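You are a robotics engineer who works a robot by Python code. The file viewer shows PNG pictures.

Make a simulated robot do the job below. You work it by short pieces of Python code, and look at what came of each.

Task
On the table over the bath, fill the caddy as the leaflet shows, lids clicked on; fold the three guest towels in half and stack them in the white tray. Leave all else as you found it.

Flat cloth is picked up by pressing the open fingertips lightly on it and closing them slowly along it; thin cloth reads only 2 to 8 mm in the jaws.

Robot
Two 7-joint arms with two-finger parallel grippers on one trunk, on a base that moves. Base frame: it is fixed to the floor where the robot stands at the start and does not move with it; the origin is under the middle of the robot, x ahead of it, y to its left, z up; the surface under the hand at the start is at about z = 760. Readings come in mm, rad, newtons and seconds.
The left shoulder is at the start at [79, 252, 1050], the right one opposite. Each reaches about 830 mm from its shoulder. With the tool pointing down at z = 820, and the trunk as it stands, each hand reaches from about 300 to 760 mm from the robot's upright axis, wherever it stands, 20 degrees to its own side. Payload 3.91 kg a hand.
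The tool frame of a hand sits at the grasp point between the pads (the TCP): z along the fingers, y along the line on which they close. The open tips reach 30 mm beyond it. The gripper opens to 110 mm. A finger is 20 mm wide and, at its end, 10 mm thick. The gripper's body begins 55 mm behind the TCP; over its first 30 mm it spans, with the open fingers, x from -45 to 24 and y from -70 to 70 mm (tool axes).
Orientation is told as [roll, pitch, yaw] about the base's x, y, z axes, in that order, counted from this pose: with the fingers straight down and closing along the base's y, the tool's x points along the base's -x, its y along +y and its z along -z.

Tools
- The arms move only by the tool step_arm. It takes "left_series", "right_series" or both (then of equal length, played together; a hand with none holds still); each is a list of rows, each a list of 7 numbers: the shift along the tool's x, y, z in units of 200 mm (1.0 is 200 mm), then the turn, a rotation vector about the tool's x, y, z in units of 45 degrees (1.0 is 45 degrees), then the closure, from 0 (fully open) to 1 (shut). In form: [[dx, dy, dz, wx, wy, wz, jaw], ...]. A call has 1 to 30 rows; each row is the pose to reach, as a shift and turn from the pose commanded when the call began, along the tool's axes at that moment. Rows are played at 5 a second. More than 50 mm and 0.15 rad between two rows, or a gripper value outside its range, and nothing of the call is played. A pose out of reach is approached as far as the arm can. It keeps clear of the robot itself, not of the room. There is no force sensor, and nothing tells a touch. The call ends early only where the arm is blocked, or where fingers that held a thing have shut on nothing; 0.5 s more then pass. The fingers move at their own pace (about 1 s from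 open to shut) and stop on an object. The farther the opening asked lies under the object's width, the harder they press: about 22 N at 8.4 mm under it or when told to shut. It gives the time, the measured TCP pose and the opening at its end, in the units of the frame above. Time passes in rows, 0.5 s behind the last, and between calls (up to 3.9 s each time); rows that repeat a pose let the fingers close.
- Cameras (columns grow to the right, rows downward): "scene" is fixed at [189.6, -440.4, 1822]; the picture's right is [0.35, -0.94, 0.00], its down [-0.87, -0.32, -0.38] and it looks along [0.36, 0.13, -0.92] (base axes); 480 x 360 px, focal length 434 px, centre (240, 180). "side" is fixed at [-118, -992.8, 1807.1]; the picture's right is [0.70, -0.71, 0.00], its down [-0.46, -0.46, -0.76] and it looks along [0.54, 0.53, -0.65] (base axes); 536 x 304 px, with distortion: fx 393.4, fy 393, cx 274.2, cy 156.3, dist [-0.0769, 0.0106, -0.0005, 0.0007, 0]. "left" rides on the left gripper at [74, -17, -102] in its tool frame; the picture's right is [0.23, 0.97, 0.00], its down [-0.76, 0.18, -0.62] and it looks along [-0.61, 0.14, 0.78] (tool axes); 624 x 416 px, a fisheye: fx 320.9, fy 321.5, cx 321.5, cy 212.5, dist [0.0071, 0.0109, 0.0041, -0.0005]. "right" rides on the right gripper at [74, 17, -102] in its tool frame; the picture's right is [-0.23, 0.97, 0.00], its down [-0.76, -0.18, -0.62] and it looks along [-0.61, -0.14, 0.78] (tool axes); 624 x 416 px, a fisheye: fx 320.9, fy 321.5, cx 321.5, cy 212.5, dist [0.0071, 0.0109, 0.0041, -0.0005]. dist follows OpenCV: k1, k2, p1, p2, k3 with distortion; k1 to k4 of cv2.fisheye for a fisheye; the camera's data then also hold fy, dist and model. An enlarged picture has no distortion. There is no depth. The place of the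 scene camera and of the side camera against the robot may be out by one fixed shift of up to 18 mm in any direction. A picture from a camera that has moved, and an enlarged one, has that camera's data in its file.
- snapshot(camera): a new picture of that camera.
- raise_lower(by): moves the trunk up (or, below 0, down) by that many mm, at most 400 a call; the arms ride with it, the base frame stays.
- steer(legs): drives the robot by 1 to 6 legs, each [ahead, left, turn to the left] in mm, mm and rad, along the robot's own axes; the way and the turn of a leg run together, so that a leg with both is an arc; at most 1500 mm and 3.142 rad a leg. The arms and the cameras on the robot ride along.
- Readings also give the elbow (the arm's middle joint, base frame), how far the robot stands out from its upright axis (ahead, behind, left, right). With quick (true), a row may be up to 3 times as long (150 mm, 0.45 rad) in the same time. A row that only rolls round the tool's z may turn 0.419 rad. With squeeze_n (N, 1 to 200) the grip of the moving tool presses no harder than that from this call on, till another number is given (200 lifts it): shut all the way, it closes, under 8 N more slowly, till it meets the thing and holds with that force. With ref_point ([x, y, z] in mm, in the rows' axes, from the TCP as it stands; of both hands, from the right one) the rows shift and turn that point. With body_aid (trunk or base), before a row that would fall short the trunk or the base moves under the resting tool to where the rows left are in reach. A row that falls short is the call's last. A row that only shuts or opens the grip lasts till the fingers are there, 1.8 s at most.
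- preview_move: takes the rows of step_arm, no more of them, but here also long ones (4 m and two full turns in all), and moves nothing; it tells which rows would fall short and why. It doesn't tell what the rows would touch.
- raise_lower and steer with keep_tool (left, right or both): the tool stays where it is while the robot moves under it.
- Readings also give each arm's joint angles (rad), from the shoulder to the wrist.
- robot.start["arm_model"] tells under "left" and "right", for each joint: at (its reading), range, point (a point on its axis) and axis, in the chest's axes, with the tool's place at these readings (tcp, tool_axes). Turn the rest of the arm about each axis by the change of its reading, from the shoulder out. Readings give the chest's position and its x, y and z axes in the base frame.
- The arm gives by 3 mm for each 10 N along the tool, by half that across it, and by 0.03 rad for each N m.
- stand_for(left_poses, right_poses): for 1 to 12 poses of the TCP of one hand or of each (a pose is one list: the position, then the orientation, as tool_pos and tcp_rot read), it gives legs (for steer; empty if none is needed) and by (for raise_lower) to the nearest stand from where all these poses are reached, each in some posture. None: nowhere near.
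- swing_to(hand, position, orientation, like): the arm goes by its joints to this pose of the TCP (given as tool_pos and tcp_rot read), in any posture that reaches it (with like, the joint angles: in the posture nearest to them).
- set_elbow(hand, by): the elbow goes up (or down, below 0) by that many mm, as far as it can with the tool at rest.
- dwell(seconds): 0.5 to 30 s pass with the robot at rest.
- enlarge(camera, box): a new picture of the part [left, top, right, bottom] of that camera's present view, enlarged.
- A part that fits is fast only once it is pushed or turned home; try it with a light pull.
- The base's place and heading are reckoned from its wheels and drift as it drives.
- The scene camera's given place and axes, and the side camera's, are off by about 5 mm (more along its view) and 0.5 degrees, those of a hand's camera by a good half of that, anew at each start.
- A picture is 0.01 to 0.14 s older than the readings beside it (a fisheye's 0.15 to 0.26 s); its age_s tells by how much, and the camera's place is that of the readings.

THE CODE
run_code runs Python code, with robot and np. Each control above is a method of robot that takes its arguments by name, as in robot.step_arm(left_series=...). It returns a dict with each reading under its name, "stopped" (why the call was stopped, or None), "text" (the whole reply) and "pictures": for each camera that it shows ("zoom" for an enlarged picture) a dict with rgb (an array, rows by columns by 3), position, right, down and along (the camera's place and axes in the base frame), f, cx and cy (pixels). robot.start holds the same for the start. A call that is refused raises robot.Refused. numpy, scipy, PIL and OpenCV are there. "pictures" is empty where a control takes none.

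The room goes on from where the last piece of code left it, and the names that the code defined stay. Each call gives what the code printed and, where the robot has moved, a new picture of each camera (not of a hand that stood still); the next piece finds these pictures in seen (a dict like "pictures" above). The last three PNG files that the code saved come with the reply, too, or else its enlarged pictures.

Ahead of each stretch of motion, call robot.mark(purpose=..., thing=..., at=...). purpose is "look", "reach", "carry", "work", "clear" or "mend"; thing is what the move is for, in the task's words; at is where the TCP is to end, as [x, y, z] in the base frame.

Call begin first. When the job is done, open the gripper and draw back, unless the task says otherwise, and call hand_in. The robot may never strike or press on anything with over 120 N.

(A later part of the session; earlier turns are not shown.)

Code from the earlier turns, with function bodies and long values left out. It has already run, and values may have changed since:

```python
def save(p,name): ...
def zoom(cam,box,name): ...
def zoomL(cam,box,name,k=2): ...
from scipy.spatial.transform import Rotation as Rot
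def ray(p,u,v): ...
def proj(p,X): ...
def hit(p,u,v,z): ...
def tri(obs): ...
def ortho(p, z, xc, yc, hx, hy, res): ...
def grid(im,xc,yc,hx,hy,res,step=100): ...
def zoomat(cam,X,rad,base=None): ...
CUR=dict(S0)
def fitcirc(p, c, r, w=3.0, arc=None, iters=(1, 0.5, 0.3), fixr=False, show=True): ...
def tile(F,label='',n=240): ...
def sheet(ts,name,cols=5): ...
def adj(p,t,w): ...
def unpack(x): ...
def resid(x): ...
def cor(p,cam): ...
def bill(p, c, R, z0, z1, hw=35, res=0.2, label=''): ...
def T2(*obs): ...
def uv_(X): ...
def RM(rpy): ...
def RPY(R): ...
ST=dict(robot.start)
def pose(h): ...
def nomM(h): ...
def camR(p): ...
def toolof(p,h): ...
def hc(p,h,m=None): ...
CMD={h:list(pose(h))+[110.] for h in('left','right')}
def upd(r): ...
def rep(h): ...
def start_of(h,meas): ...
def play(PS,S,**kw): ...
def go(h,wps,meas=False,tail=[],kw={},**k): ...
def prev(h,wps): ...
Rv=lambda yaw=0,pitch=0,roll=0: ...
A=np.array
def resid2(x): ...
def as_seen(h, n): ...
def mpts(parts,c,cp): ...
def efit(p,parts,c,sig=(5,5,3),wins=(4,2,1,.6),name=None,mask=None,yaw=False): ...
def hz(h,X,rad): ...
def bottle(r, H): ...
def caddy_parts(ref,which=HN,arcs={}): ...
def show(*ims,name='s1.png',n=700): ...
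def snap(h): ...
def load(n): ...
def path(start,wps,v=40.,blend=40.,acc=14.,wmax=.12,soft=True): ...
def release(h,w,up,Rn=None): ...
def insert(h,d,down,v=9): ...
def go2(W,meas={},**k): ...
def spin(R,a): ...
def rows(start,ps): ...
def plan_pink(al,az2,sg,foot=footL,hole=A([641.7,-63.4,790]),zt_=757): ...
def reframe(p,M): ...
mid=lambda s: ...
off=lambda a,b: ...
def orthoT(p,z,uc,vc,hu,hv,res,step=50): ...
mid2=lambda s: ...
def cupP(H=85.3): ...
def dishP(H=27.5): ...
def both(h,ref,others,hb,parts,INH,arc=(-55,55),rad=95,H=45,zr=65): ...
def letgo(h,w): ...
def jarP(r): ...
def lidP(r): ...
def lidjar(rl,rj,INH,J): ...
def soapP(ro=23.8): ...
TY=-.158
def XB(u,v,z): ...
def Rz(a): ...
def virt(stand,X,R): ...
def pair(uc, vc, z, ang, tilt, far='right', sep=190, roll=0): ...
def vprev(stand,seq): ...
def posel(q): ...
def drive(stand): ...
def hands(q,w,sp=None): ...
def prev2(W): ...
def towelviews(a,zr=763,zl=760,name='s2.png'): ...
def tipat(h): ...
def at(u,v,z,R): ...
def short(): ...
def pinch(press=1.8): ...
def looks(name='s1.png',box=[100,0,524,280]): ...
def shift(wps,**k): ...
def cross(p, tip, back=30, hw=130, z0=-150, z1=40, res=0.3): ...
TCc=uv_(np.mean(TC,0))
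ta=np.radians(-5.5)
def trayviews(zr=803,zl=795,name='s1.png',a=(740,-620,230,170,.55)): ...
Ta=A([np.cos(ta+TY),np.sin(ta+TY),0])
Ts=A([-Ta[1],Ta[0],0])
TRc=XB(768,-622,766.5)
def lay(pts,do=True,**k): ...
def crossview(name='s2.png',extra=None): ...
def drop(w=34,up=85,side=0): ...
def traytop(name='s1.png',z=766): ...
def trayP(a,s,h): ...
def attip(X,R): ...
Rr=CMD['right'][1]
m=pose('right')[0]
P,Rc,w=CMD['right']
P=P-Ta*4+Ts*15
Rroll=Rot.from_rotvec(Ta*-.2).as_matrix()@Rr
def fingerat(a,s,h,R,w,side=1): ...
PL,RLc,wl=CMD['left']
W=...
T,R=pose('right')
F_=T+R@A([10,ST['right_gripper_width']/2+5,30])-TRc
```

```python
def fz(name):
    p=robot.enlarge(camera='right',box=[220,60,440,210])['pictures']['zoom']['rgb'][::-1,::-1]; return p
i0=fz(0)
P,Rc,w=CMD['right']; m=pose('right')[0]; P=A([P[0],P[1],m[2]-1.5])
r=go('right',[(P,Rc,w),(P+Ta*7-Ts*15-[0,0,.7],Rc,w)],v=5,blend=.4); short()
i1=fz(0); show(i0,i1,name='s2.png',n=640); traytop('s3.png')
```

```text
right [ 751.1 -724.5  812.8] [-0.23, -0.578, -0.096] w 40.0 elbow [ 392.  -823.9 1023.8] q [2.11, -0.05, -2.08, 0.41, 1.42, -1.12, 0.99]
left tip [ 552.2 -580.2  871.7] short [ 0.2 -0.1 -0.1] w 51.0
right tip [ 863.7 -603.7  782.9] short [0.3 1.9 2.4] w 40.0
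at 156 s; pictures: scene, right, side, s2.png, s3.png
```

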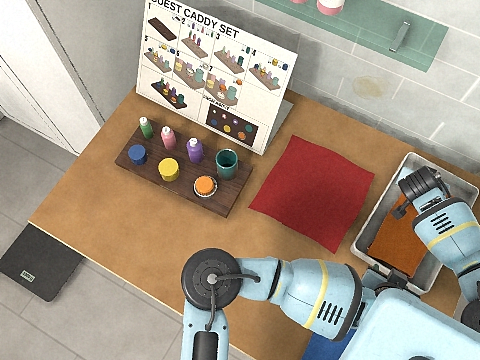

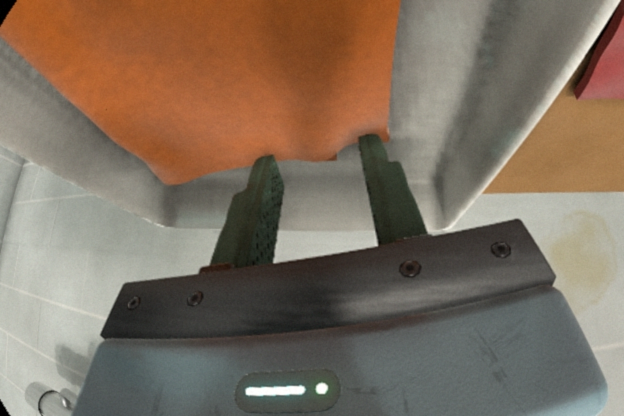

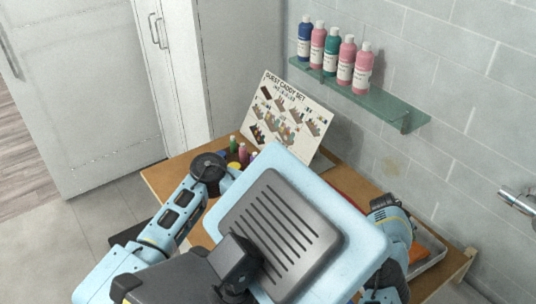

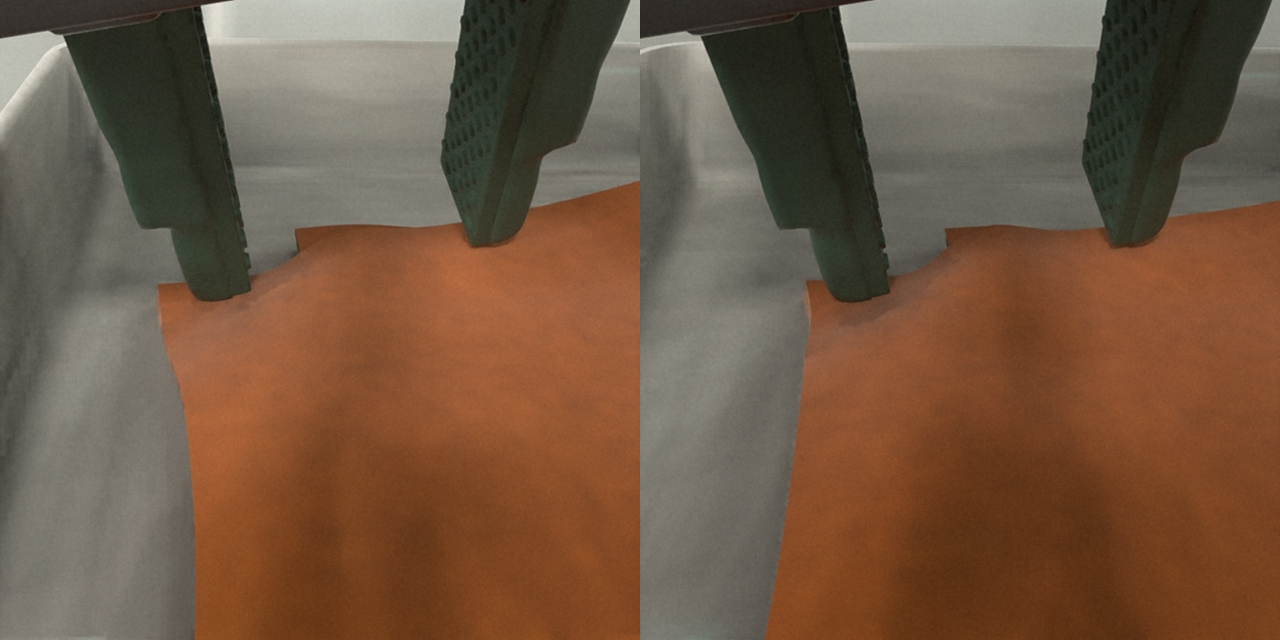

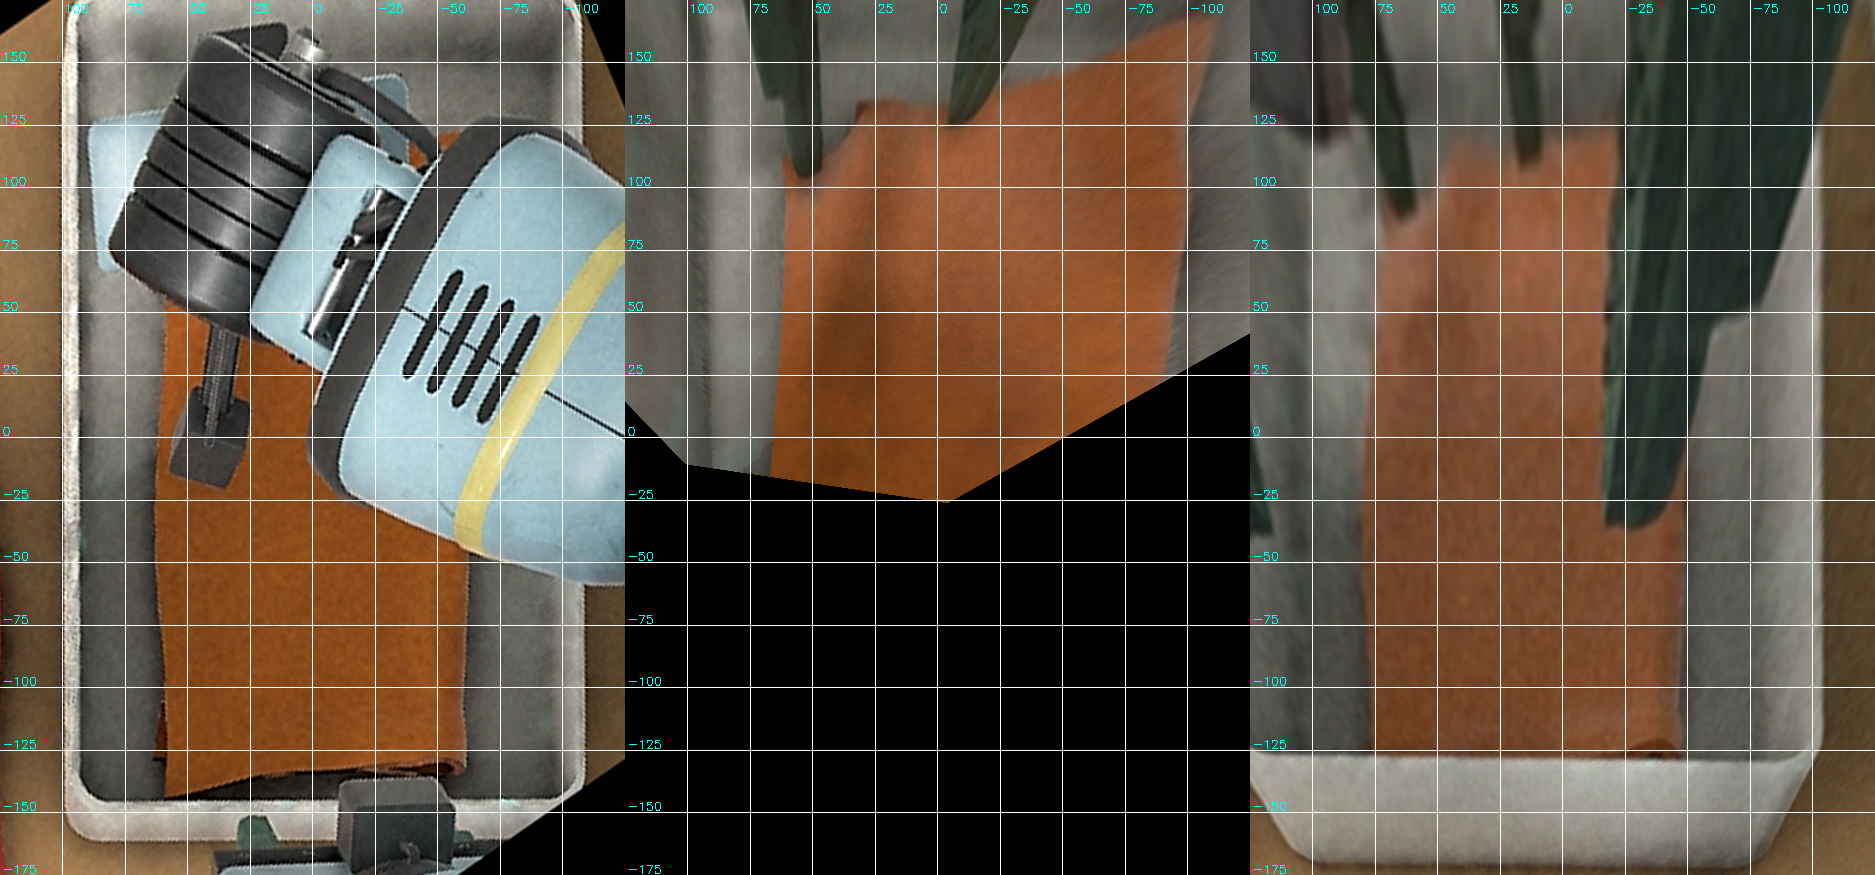

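```python
def Rtray(yaw,pit,roll):
    d=A([np.cos(ta+TY+yaw),np.sin(ta+TY+yaw),0]); return Rot.from_rotvec(d*-roll).as_matrix()@Rv(ta+TY+yaw,-pit)
def innerR(a,s,h,R,w): return trayP(a,s,h)-R@A([10,-w/2,30])   # inner lower corner of the right-hand finger
for yaw,pit in((.0,.62),(.15,.62),(.25,.62),(.25,.55)):
    Rq=Rtray(yaw,pit,.2); print(yaw,pit,end=' ')
    prev('right',[(innerR(88,35,32,Rq,32),Rq,32),(innerR(88,35,14,Rq,32),Rq,32),(innerR(95,20,55,Rq,32),Rq,32)])
p=hc(robot.enlarge(camera='right',box=[200,0,460,200])['pictures']['zoom'],'right')
c=XB(TCc[0],TCc[1],0); T,R=snap('right'); Fl=T+R@A([10,25,30]); print('left finger',(Fl-TRc)@Ta,(Fl-TRc)@Ts,Fl[2])
a=(TRc@Ta+80,TRc@Ts+30,60,60,.15)
show(*[grid(ortho(reframe(p,np.c_[Ta,Ts,[0,0,1]]),z,*a),80,30,60,60,.15,step=10) for z in(778,782)],name='s1.png',n=800)
```

```text
0.0 0.62 right hand would fall short: row 1, 2 (row 1: the arm is stretched; short by 11.0 mm and 0.017 rad; another posture of the arm reaches the last pose; with body_aid the robot looks for a place from which the rows are in reach)
0.15 0.62 every row is in reach
0.25 0.62 every row is in reach
0.25 0.55 every row is in reach
left finger 92.40048477855697 51.291000025823955 777.700856202575
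at 156 s; pictures: scene, side, s1.png
```

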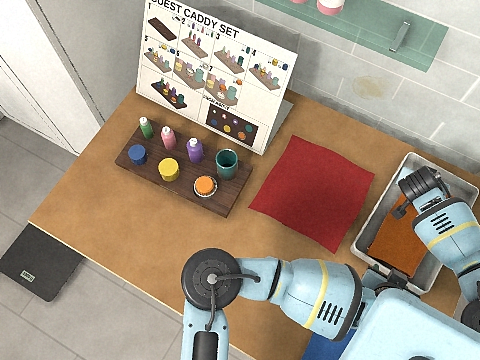

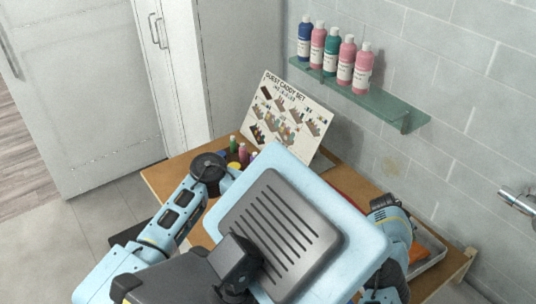

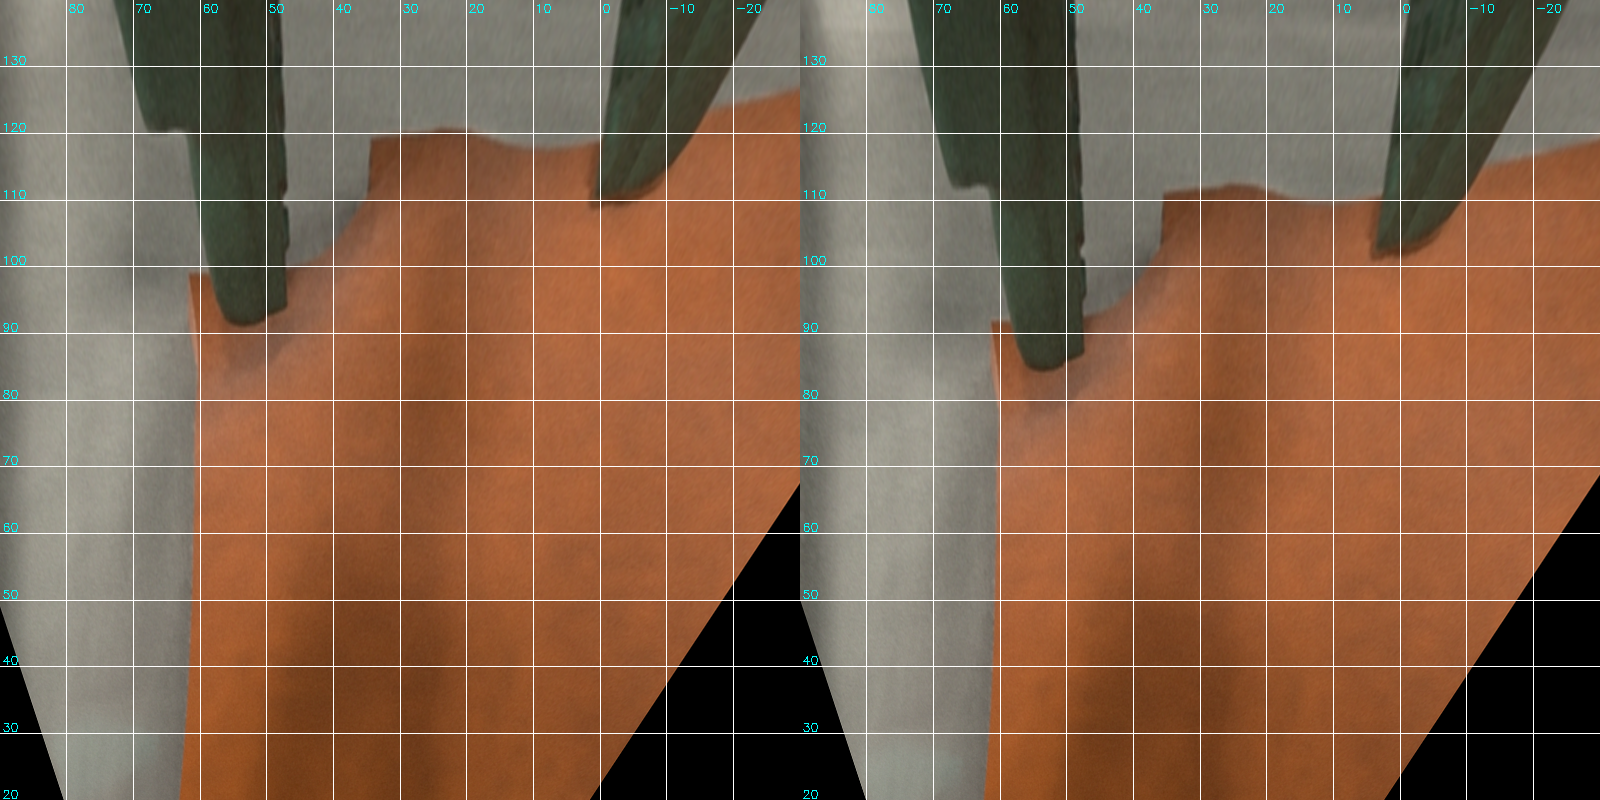

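```python
short()
traytop(name='s1.png')
snap('right'); snap('left')
sc=robot.snapshot(camera='scene')['pictures']['scene']; sd=robot.snapshot(camera='side')['pictures']['side']
show(CUR['right']['rgb'],CUR['left']['rgb'],name='s2.png',n=560)
show(sc['rgb'],sd['rgb'],name='s3.png',n=560)
print(ST)
```

```text
st position: [10.8, -685.9, 1060.4]\nchest axes: [[0.8229, 0.1629, -0.5443], [-0.1943, 0.9809, -0.0002], [0.5339, 0.1059, 0.8389]]", 't': 155.5, 'left_tool_pos': [445.6, -657.8, 902.1], 'left_tcp_rot': [-0.002, -0.599, -0.229], 'left_gripper_width': 51.0, 'left_joint angles': [2.347, 0.206, -1.738, 1.932, -2.032, 1.25, -1.714], 'left_elbow': [291.0, -332.9, 1110.9], 'right_tool_pos': [751.1, -724.5, 812.8], 'right_tcp_rot': [-0.23, -0.578, -0.096], 'right_gripper_width': 40.0, 'right_joint angles': [2.114, -0.049, -2.079, 0.414, 1.415, -1.124, 0.988], 'right_elbow': [392.0, -823.9, 1023.8], 'trunk travel left (down, up)': [-313.0, 201.0], 'robot x, y, heading': [-47.8, -695.5, 0.195], 'stands out': [810.0, 310.0, 350.0, 320.0], 'chest position': [10.8, -685.9, 1060.4], 'chest axes': [[0.8229, 0.1629, -0.5443], [-0.1943, 0.9809, -0.0002], [0.5339, 0.1059, 0.8389]], 'pictures': {'scene': {'position': array([ 189.6, -440.4, 1822. ]), 'right': array([ 0.3, -0.9,  0. ]), 'down': array([-0.9, -0.3, -0.4]), 'along': array([ 0.4,  0.1, -0.9]), 'f': 433.7, 'cx': 240.0, 'cy': 180.0, 'age_s': 0.036, 'rgb': array([[[255, 255, 253],
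        [254, 254, 249],
        [252, 253, 249],
        ...,
        [236, 237, 229],
        [234, 234, 228],
        [235, 237, 231]],

       [[250, 251, 249],
        [252, 252, 250],
        [251, 252, 250],
        ...,
        [238, 240, 230],
        [237, 236, 228],
        [242, 238, 232]],

       [[255, 255, 255],
        [251, 250, 250],
        [252, 251, 251],
        ...,
        [235, 235, 229],
        [235, 235, 226],
        [239, 236, 227]],

       ...,

       [[ 85,  90,  90],
        [ 91,  94,  97],
        [ 90,  94,  96],
        ...,
        [183, 176, 164],
        [184, 178, 164],
        [185, 178, 164]],

       [[ 84,  85,  90],
        [ 87,  89,  93],
        [ 89,  94,  94],
        ...,
        [179, 174, 160],
        [185, 178, 165],
        [191, 185, 170]],

       [[ 81,  83,  89],
        [ 87,  89,  92],
        [ 88,  94,  92],
        ...,
        [181, 173, 162],
        [183, 174, 162],
        [187, 181, 170]]], shape=(360, 480, 3), dtype=uint8)}, 'right': {'position': array([ 340.7, -340.9, 1050.6]), 'right': array([ 0.2,  1. , -0. ]), 'down': array([ 0.8, -0.2,  0.6]), 'along': array([ 0.6, -0.1, -0.8]), 'f': 320.9, 'cx': 321.5, 'cy': 212.5, 'fy': 321.5, 'dist': array([ 0.,  0.,  0., -0.]), 'model': 'fisheye', 'age_s': 0.255, 'rgb': array([[[  0,   1,   0],
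        [  0,   0,   0],
        [  0,   0,   0],
        ...,
        [127,  98,  62],
        [125,  96,  63],
        [126,  98,  64]],

       [[  2,   3,   2],
        [  0,   0,   0],
        [  2,   1,   1],
        ...,
        [124,  95,  59],
        [128,  97,  64],
        [125,  97,  62]],

       [[  4,   6,   4],
        [  0,   0,   0],
        [  3,   2,   3],
        ...,
        [124,  94,  59],
        [126,  95,  62],
        [126,  96,  62]],

       ...,

       [[  0,   0,   0],
        [  0,   0,   0],
        [  1,   0,   0],
        ...,
        [123, 118, 106],
        [116, 111,  98],
        [107, 100,  87]],

       [[  0,   0,   0],
        [  0,   0,   0],
        [  2,   0,   0],
        ...,
        [118, 112,  97],
        [139, 134, 119],
        [192, 186, 170]],

       [[  2,   5,   1],
        [  2,   2,   0],
        [  2,   3,   2],
        ...,
        [212, 206, 189],
        [221, 215, 200],
        [230, 226, 209]]], shape=(416, 624, 3), dtype=uint8)}, 'left': {'position': array([ 359.9,   21.4, 1141.7]), 'right': array([-0.2,  1. ,  0. ]), 'down': array([0.8, 0.2, 0.6]), 'along': array([ 0.6,  0.1, -0.8]), 'f': 320.9, 'cx': 321.5, 'cy': 212.5, 'fy': 321.5, 'dist': array([ 0.,  0.,  0., -0.]), 'model': 'fisheye', 'age_s': 0.207, 'rgb': array([[[  0,   0,   3],
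        [  1,   2,   2],
        [  2,   4,   2],
        ...,
        [190, 184, 171],
        [189, 182, 171],
        [189, 181, 170]],

       [[  3,   0,   3],
        [  2,   0,   2],
        [  0,   0,   0],
        ...,
        [189, 183, 169],
        [190, 184, 173],
        [192, 184, 175]],

       [[  3,   1,   1],
        [  0,   0,   0],
        [  0,   0,   0],
        ...,
        [185, 179, 169],
        [185, 179, 169],
        [189, 183, 172]],

       ...,

       [[  1,   0,   1],
        [  1,   2,   0],
        [  0,   1,   0],
        ...,
        [197, 195, 189],
        [194, 192, 188],
        [190, 188, 183]],

       [[  0,   1,   2],
        [  0,   0,   0],
        [  0,   0,   0],
        ...,
        [194, 190, 184],
        [193, 189, 185],
        [192, 190, 185]],

       [[  1,   0,   1],
        [  3,   1,   0],
        [  2,   4,   2],
        ...,
        [195, 192, 185],
        [196, 192, 185],
        [201, 196, 190]]], shape=(416, 624, 3), dtype=uint8)}, 'side': {'position': array([-118. , -992.8, 1807.1]), 'right': array([ 0.7, -0.7,  0. ]), 'down': array([-0.5, -0.5, -0.8]), 'along': array([ 0.5,  0.5, -0.7]), 'f': 393.4, 'cx': 274.2, 'cy': 156.3, 'fy': 393.0, 'dist': array([-0.1,  0. , -0. ,  0. ,  0. ]), 'model': 'radial', 'age_s': 0.052, 'rgb': array([[[206, 208, 206],
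        [210, 213, 210],
        [213, 217, 213],
        ...,
        [190, 201, 196],
        [188, 200, 196],
        [191, 205, 197]],

       [[209, 214, 210],
        [209, 215, 208],
        [211, 218, 210],
        ...,
        [192, 202, 198],
        [193, 204, 200],
        [192, 206, 201]],

       [[208, 214, 209],
        [209, 213, 208],
        [210, 215, 210],
        ...,
        [190, 201, 196],
        [192, 203, 198],
        [193, 204, 200]],

       ...,

       [[108, 112, 108],
        [108, 111, 108],
        [105, 106, 103],
        ...,
        [154, 162, 156],
        [154, 163, 157],
        [151, 160, 152]],

       [[107, 112, 108],
        [109, 111, 110],
        [108, 109, 109],
        ...,
        [157, 165, 158],
        [156, 164, 158],
        [151, 161, 152]],

       [[113, 118, 113],
        [105, 107, 106],
        [104, 103, 103],
        ...,
        [154, 162, 156],
        [153, 161, 154],
        [153, 162, 153]]], shape=(304, 536, 3), dtype=uint8)}}, 'arm_model': {'left': {'at': [2.53614, 0.34558, -1.47777, 1.77465, -1.1596, 1.71164, -1.66871], 'range': [[-1.15192, 2.96706], [-0.40143, 2.56563], [-2.56563, 2.56563], [0.03491, 2.51327], [-2.86234, 2.86234], [-2.00713, 2.00713], [-3.00197, 3.00197]], 'point': [[20.0, 182.0, 0.0], [20.0, 252.0, 0.0], [73.5, 285.8, 77.2], [201.7, 336.6, 267.4], [218.6, 244.0, 308.5], [219.6, 38.0, 343.3], [249.4, 38.2, 297.1]], 'axis': [[0.0, -1.0, 0.0], [-0.8222, 0.0, 0.5692], [-0.5355, -0.3388, -0.7736], [0.8366, -0.0874, -0.5408], [-0.0048, 0.986, -0.1668], [0.8366, 0.0953, 0.5395], [-0.5417, -0.0028, 0.8405]], 'slides': [False, False, False, False, False, False, False], 'tcp': [322.5, 38.6, 183.6], 'tool_axes': [[-0.8405, 0.0024, -0.5417], [0.0005, 1.0, 0.0037], [0.5417, 0.0028, -0.8405]]},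 'right': {'at': [2.51834, 1.29346, -1.7003, 2.13087, 1.77256, -1.71636, 0.8409], 'range': [[-1.15192, 2.96706], [-0.40143, 2.56563], [-2.56563, 2.56563], [0.03491, 2.51327], [-2.86234, 2.86234], [-2.00713, 2.00713], [-3.00197, 3.00197]], 'point': [[20.0, -182.0, 0.0], [20.0, -252.0, 0.0], [36.0, -348.0, 22.2], [93.0, -563.9, 95.0], [154.4, -511.2, 158.4], [253.7, -356.4, 257.4], [283.7, -356.9, 211.3]], 'axis': [[0.0, -1.0, 0.0], [0.812, 0.0, -0.5837], [0.1598, -0.9618, 0.2223], [-0.7327, 0.0354, 0.6796], [0.4756, 0.741, 0.4741], [0.6238, -0.6641, 0.4121], [0.5447, -0.0088, -0.8386]], 'slides': [False, False, False, False, False, False, False], 'tcp': [357.2, -358.1, 98.1], 'tool_axes': [[-0.8386, -0.0036, -0.5447], [0.0017, 1.0, -0.0094], [0.5447, -0.0088, -0.8386]]}}, "right joints allow a turn about the tool's z of": [1.92, -4.014], "left joints allow a turn about the tool's z of": [1.396, -1.047], 'right hand out of reach, approached as far as the arm can': 'row 8 (row 8: the arm would meet the other arm; short by 5.0 mm and 0.017 rad)'}
at 156 s; pictures: s1.png, s2.png, s3.png
```

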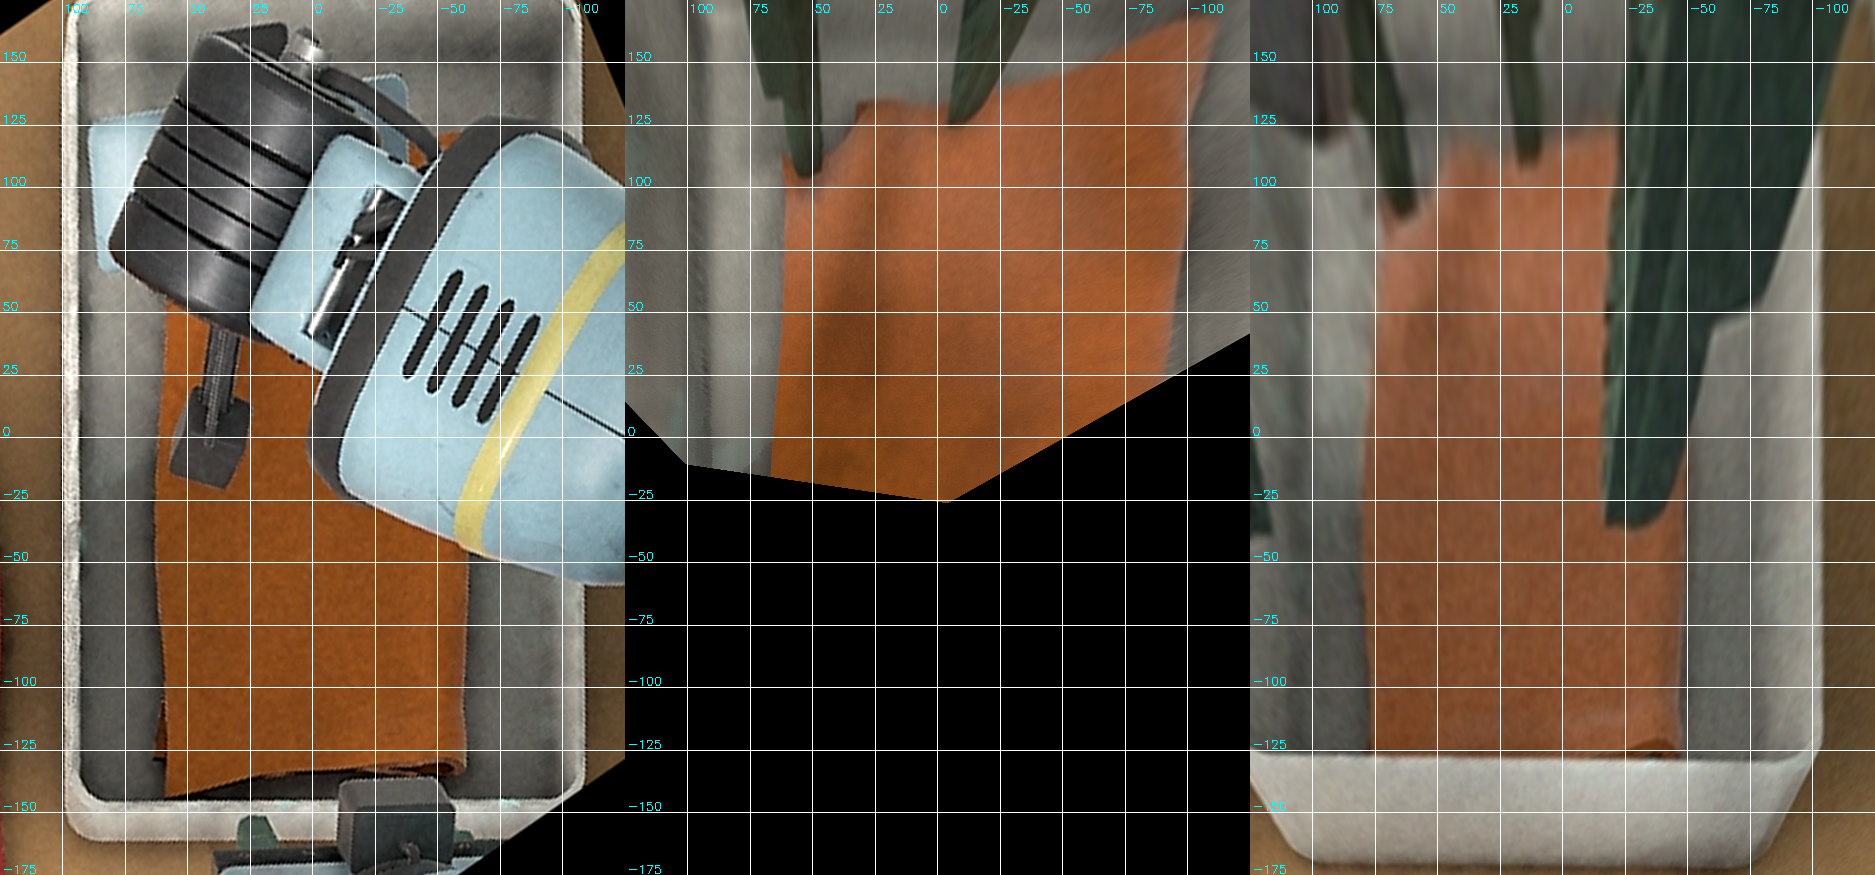

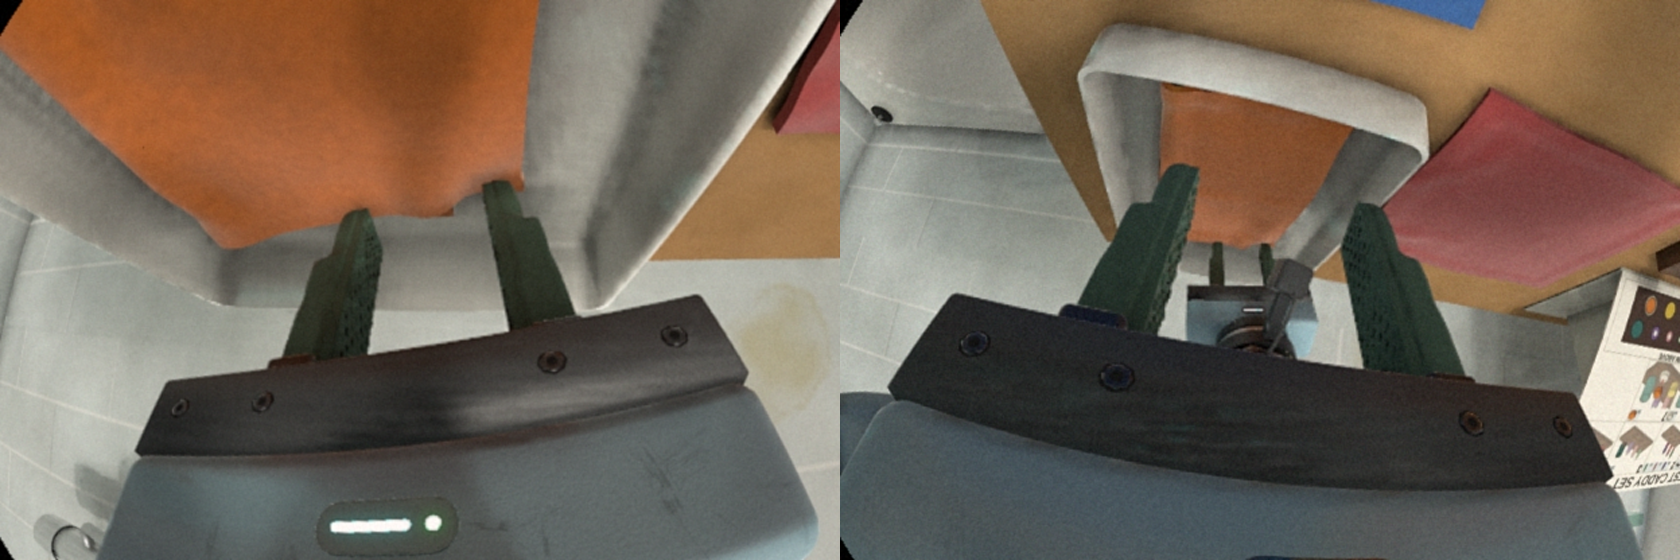

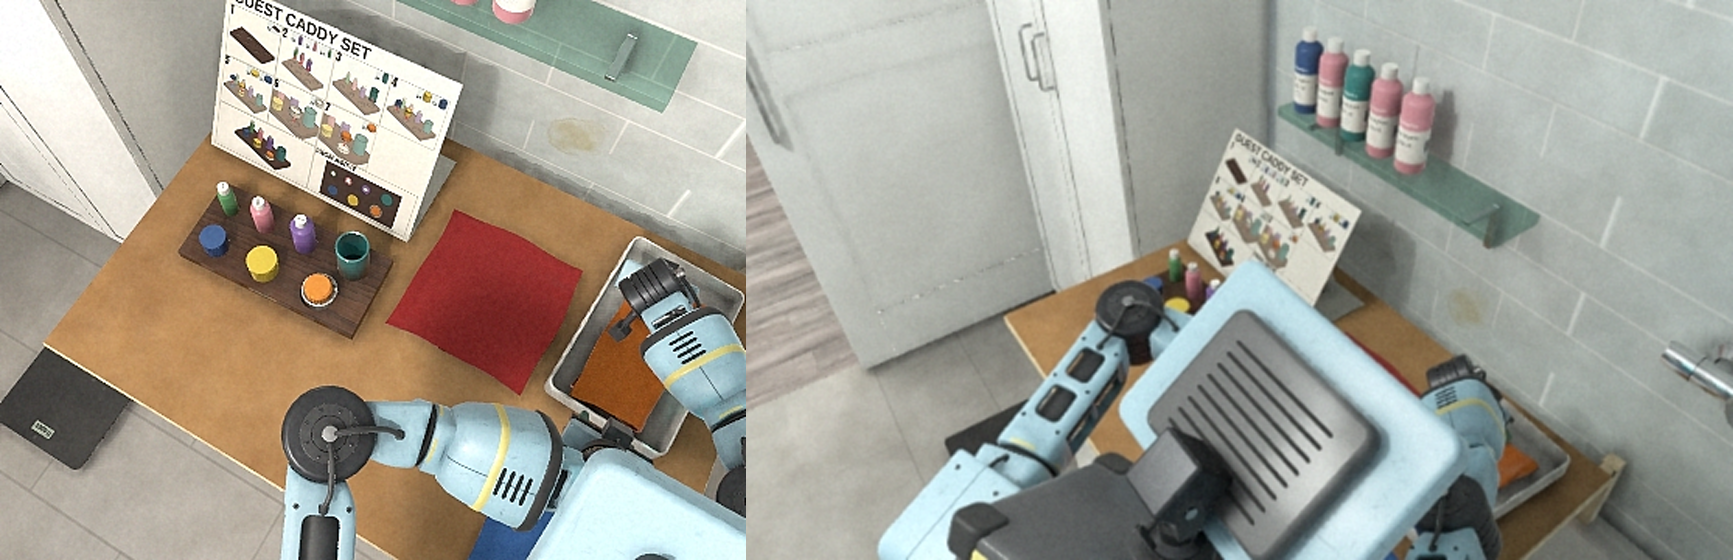

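```python
a=robot.enlarge(camera='right',box=[250,80,420,200])['pictures']['zoom']['rgb']
b=robot.enlarge(camera='left',box=[220,40,400,160])['pictures']['zoom']['rgb']
c=zoomat('scene',trayP(-125,0,10),85)['rgb']
d=zoomat('scene',XB(721,-362,760),170)['rgb']
show(a,b,name='s1.png',n=620); show(c,d,name='s2.png',n=760)
```

```text
at 156 s; pictures: s1.png
```

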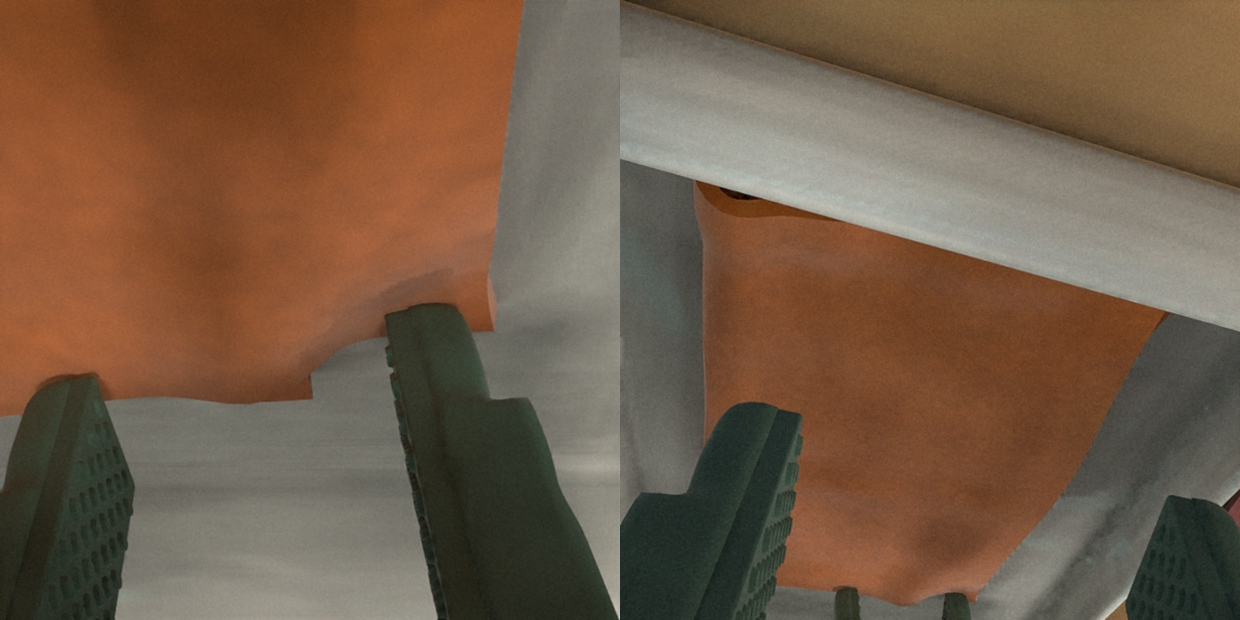

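View /workdir/runs/start0/s2.png

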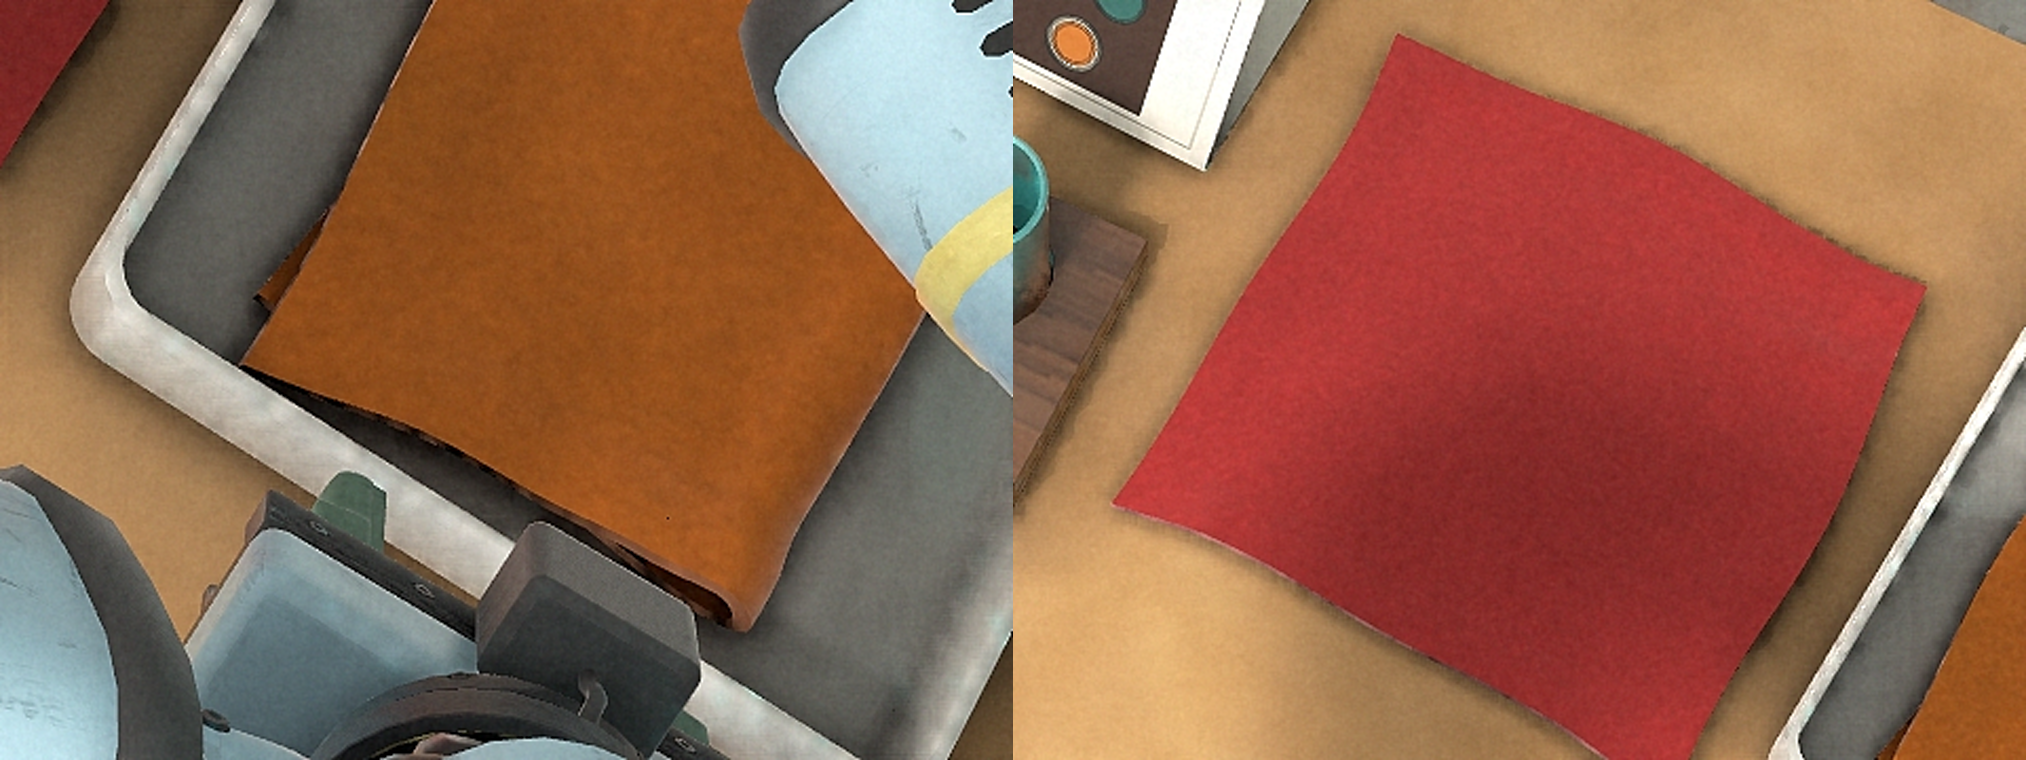

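```python
R1=Rtray(0.15,0.62,0.17); w=37
P1=innerR(82,29,14,R1,w)
prev('right',[(P1+[0,0,12],R1,w),(P1,R1,w)])
robot.mark(purpose='mend',thing='orange guest towel',at=[float(x) for x in P1])
P0,R0,w0=CMD['right']
go('right',[(P0+[0,0,13],R0,w0),(P1+[0,0,12],R1,w),(P1,R1,w,6)],v=12,blend=5)
short()
def tr(X): d=X-TRc; return np.array([d@Ta,d@Ts,d[2]]).round(1)
def fingers(h='right'):
    T,R=pose(h); w=ST[h+'_gripper_width']
    print('right inner',tr(T+R@A([10,-w/2,30])),'left inner',tr(T+R@A([10,w/2,30])),'left outer',tr(T+R@A([10,w/2+10,30])))
fingers()
def cornerviews(name='s1.png'):
    a=robot.enlarge(camera='right',box=[230,50,430,210])['pictures']['zoom']['rgb']
    b=robot.enlarge(camera='left',box=[255,135,365,215])['pictures']['zoom']['rgb']
    show(a,b,name=name,n=700)
cornerviews()
```

```text
every row is in reach
right [ 740.7 -703.1  809.9] [-0.215, -0.605, 0.019] w 36.6 elbow [ 401.1 -851.1 1041. ] q [2.16, 0.04, -2.09, 0.68, 1.34, -1.06, 1.08]
left tip [ 552.2 -580.3  871.7] short [ 0.2 -0.2 -0.1] w 51.0
right tip [ 851.5 -582.6  780.1] short [0.3 0.3 2.7] w 36.6
right inner [82.1 29.4 16.8] left inner [76.7 65.  10.4] left outer [75.2 74.8  8.6]
at 157 s; pictures: scene, right, side, s1.png
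```

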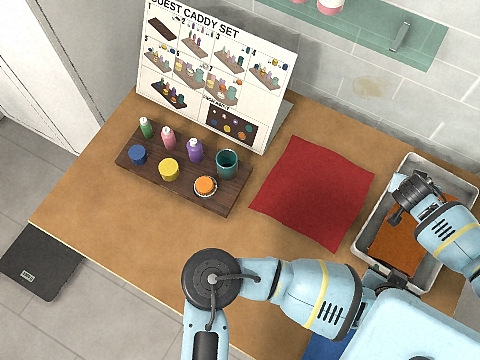

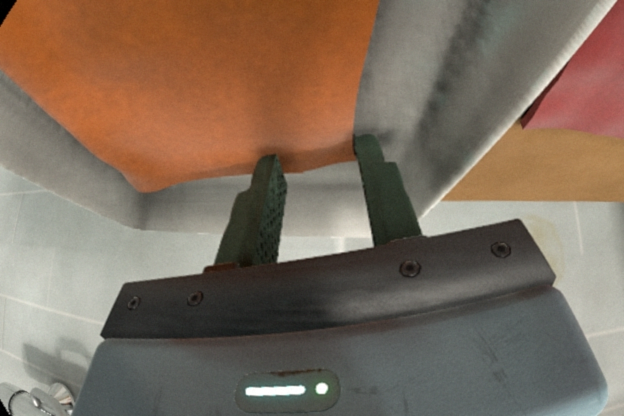

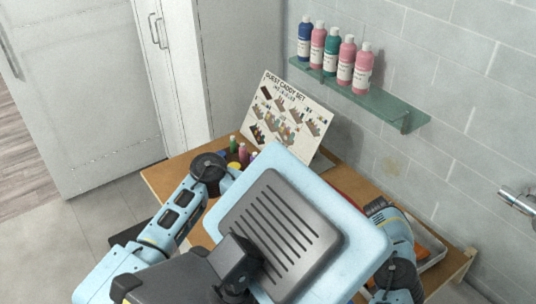

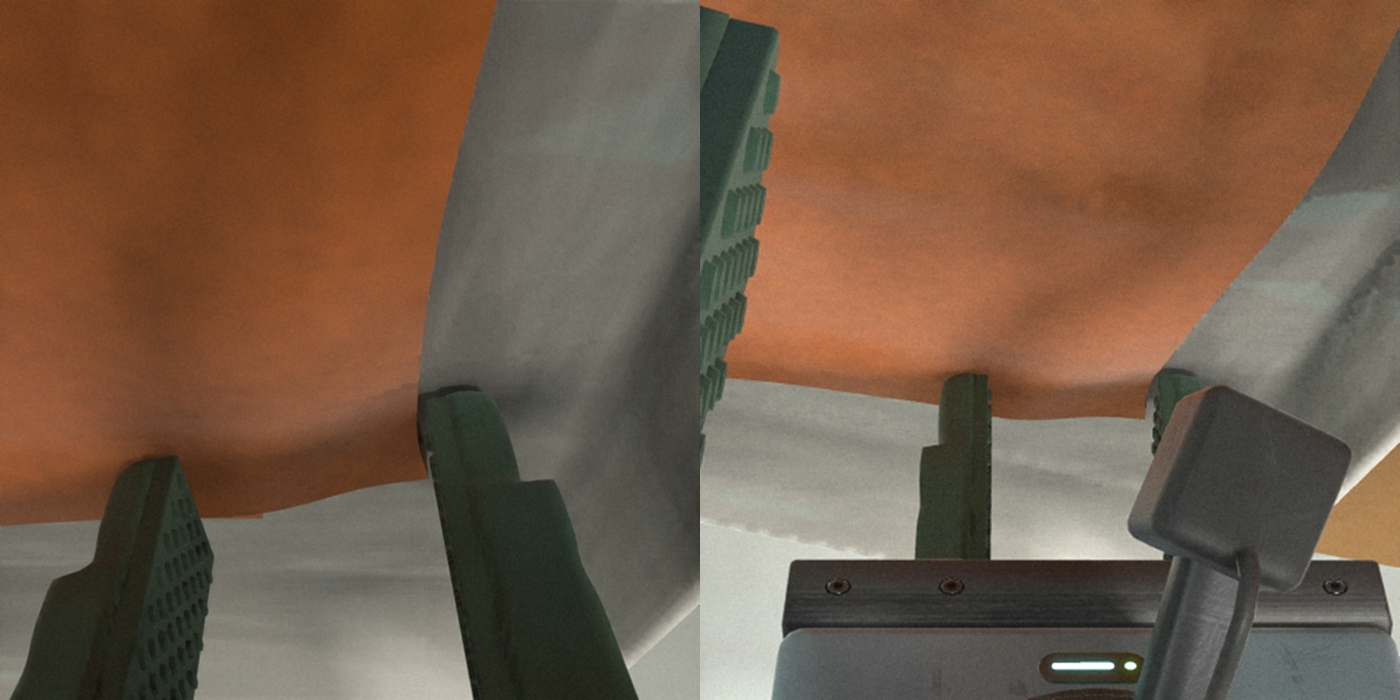

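```python
robot.mark(purpose='mend',thing='orange guest towel',at=[float(x) for x in innerR(82,29,15,Rtray(0.15,0.62,0.25),9)])
ps=[]
for w,rl in((33,.18),(29,.19),(25,.205),(21,.22),(17,.235),(13,.25),(9,.25)):
    R=Rtray(0.15,0.62,rl); ps.append((innerR(82,29,14.8,R,w),R,w if w>9 else 0))
ps+= [ps[-1]]
play({'right':ps},{'right':tuple(CMD['right'])}); short(); fingers(); cornerviews()
```

```text
right [ 739.1 -714.7  810.1] [-0.305, -0.595, 0.072] w 7.0 elbow [ 401.1 -851.1 1041. ] q [2.17, 0.04, -2.1, 0.68, 1.32, -1.11, 1.06]
left tip [ 552.5 -580.3  871.5] short [ 0.5 -0.3 -0.3] w 51.0
right tip [ 852.  -596.5  780.8] short [-0.1  0.2  0.6] w 7.0
right inner [81.6 30.1 15.2] left inner [80.6 36.8 13.4] left outer [79.2 46.3 10.9]
at 159 s; pictures: scene, right, side, s1.png
```

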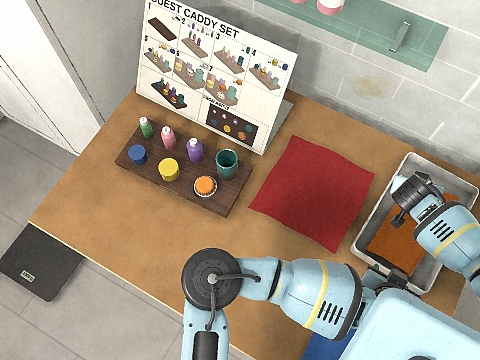

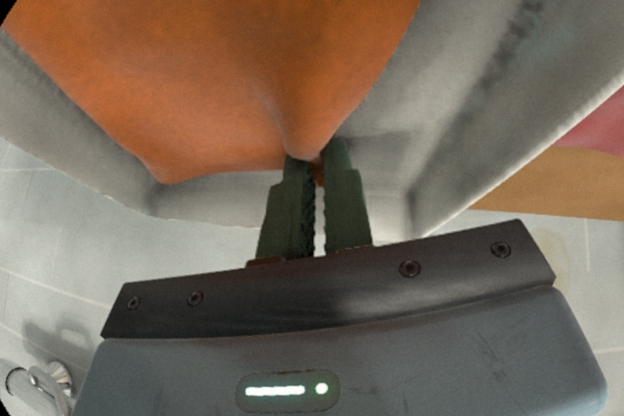

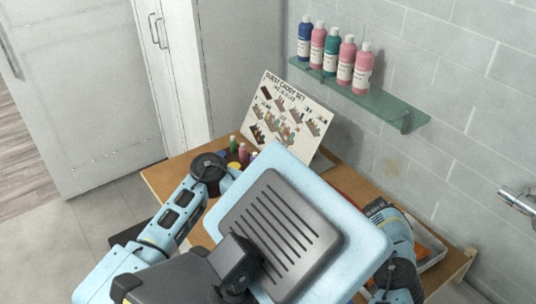

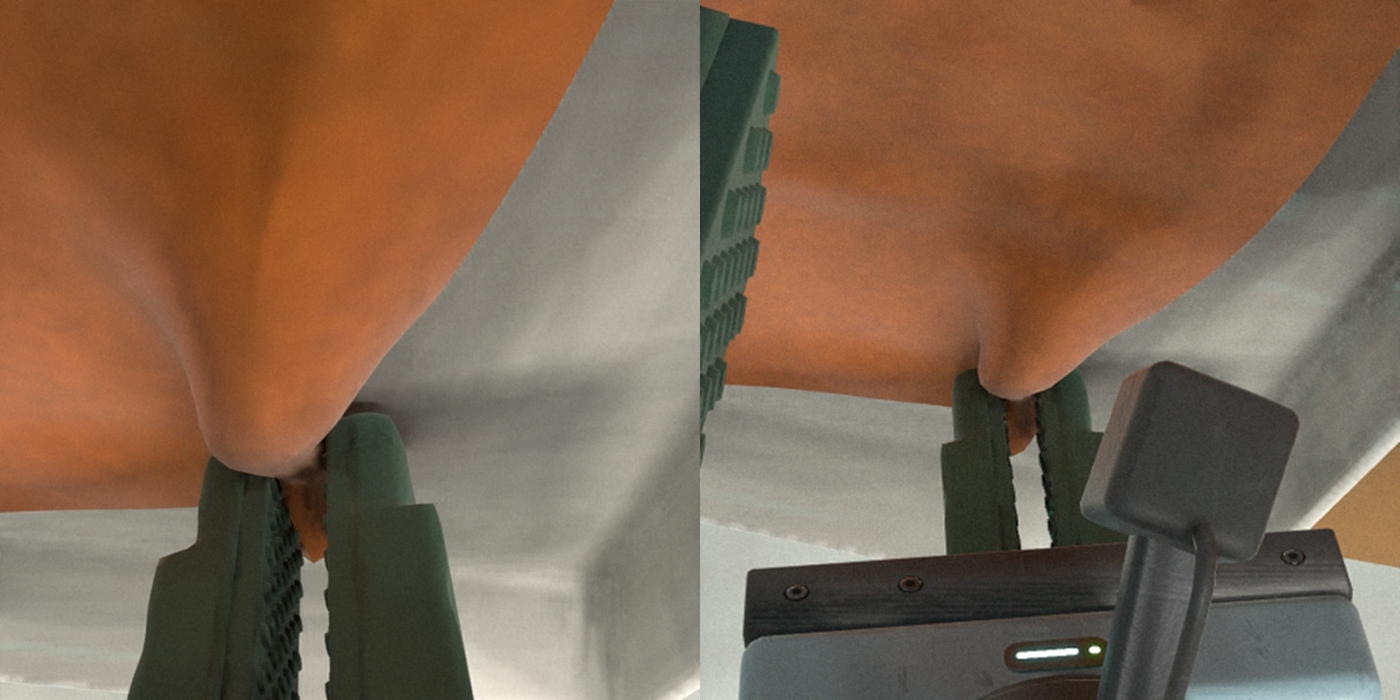

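```python
R2=Rtray(0.1,0.62,0.2)
P2=innerR(86,16,56,R2,7)
robot.mark(purpose='mend',thing='orange guest towel',at=[float(x) for x in P2])
go('right',[(innerR(82,27,32,CMD['right'][1],7),CMD['right'][1],0),(P2,R2,0)],v=12,blend=8); short(); fingers()
def cornerviews(name='s1.png'):
    a=robot.enlarge(camera='right',box=[130,0,470,240])['pictures']['zoom']['rgb']
    b=robot.enlarge(camera='left',box=[225,100,385,220])['pictures']['zoom']['rgb']
    show(a,b,name=name,n=700)
cornerviews()
```

```text
right [ 740.  -730.3  851.2] [-0.25, -0.604, -0.011] w 6.9 elbow [ 405.  -875.  1074.1] q [2.26, 0.11, -2.1, 0.79, 1.36, -1.14, 1.12]
left tip [ 552.5 -580.2  871.4] short [ 0.5 -0.2 -0.4] w 51.0
right tip [ 855.  -610.9  821.6] short [-0.1  0.2 -0.2] w 6.9
right inner [85.8 16.  55.8] left inner [85.2 22.7 54.4] left outer [84.2 32.5 52.4]
at 160 s; pictures: scene, right, side, s1.png
```

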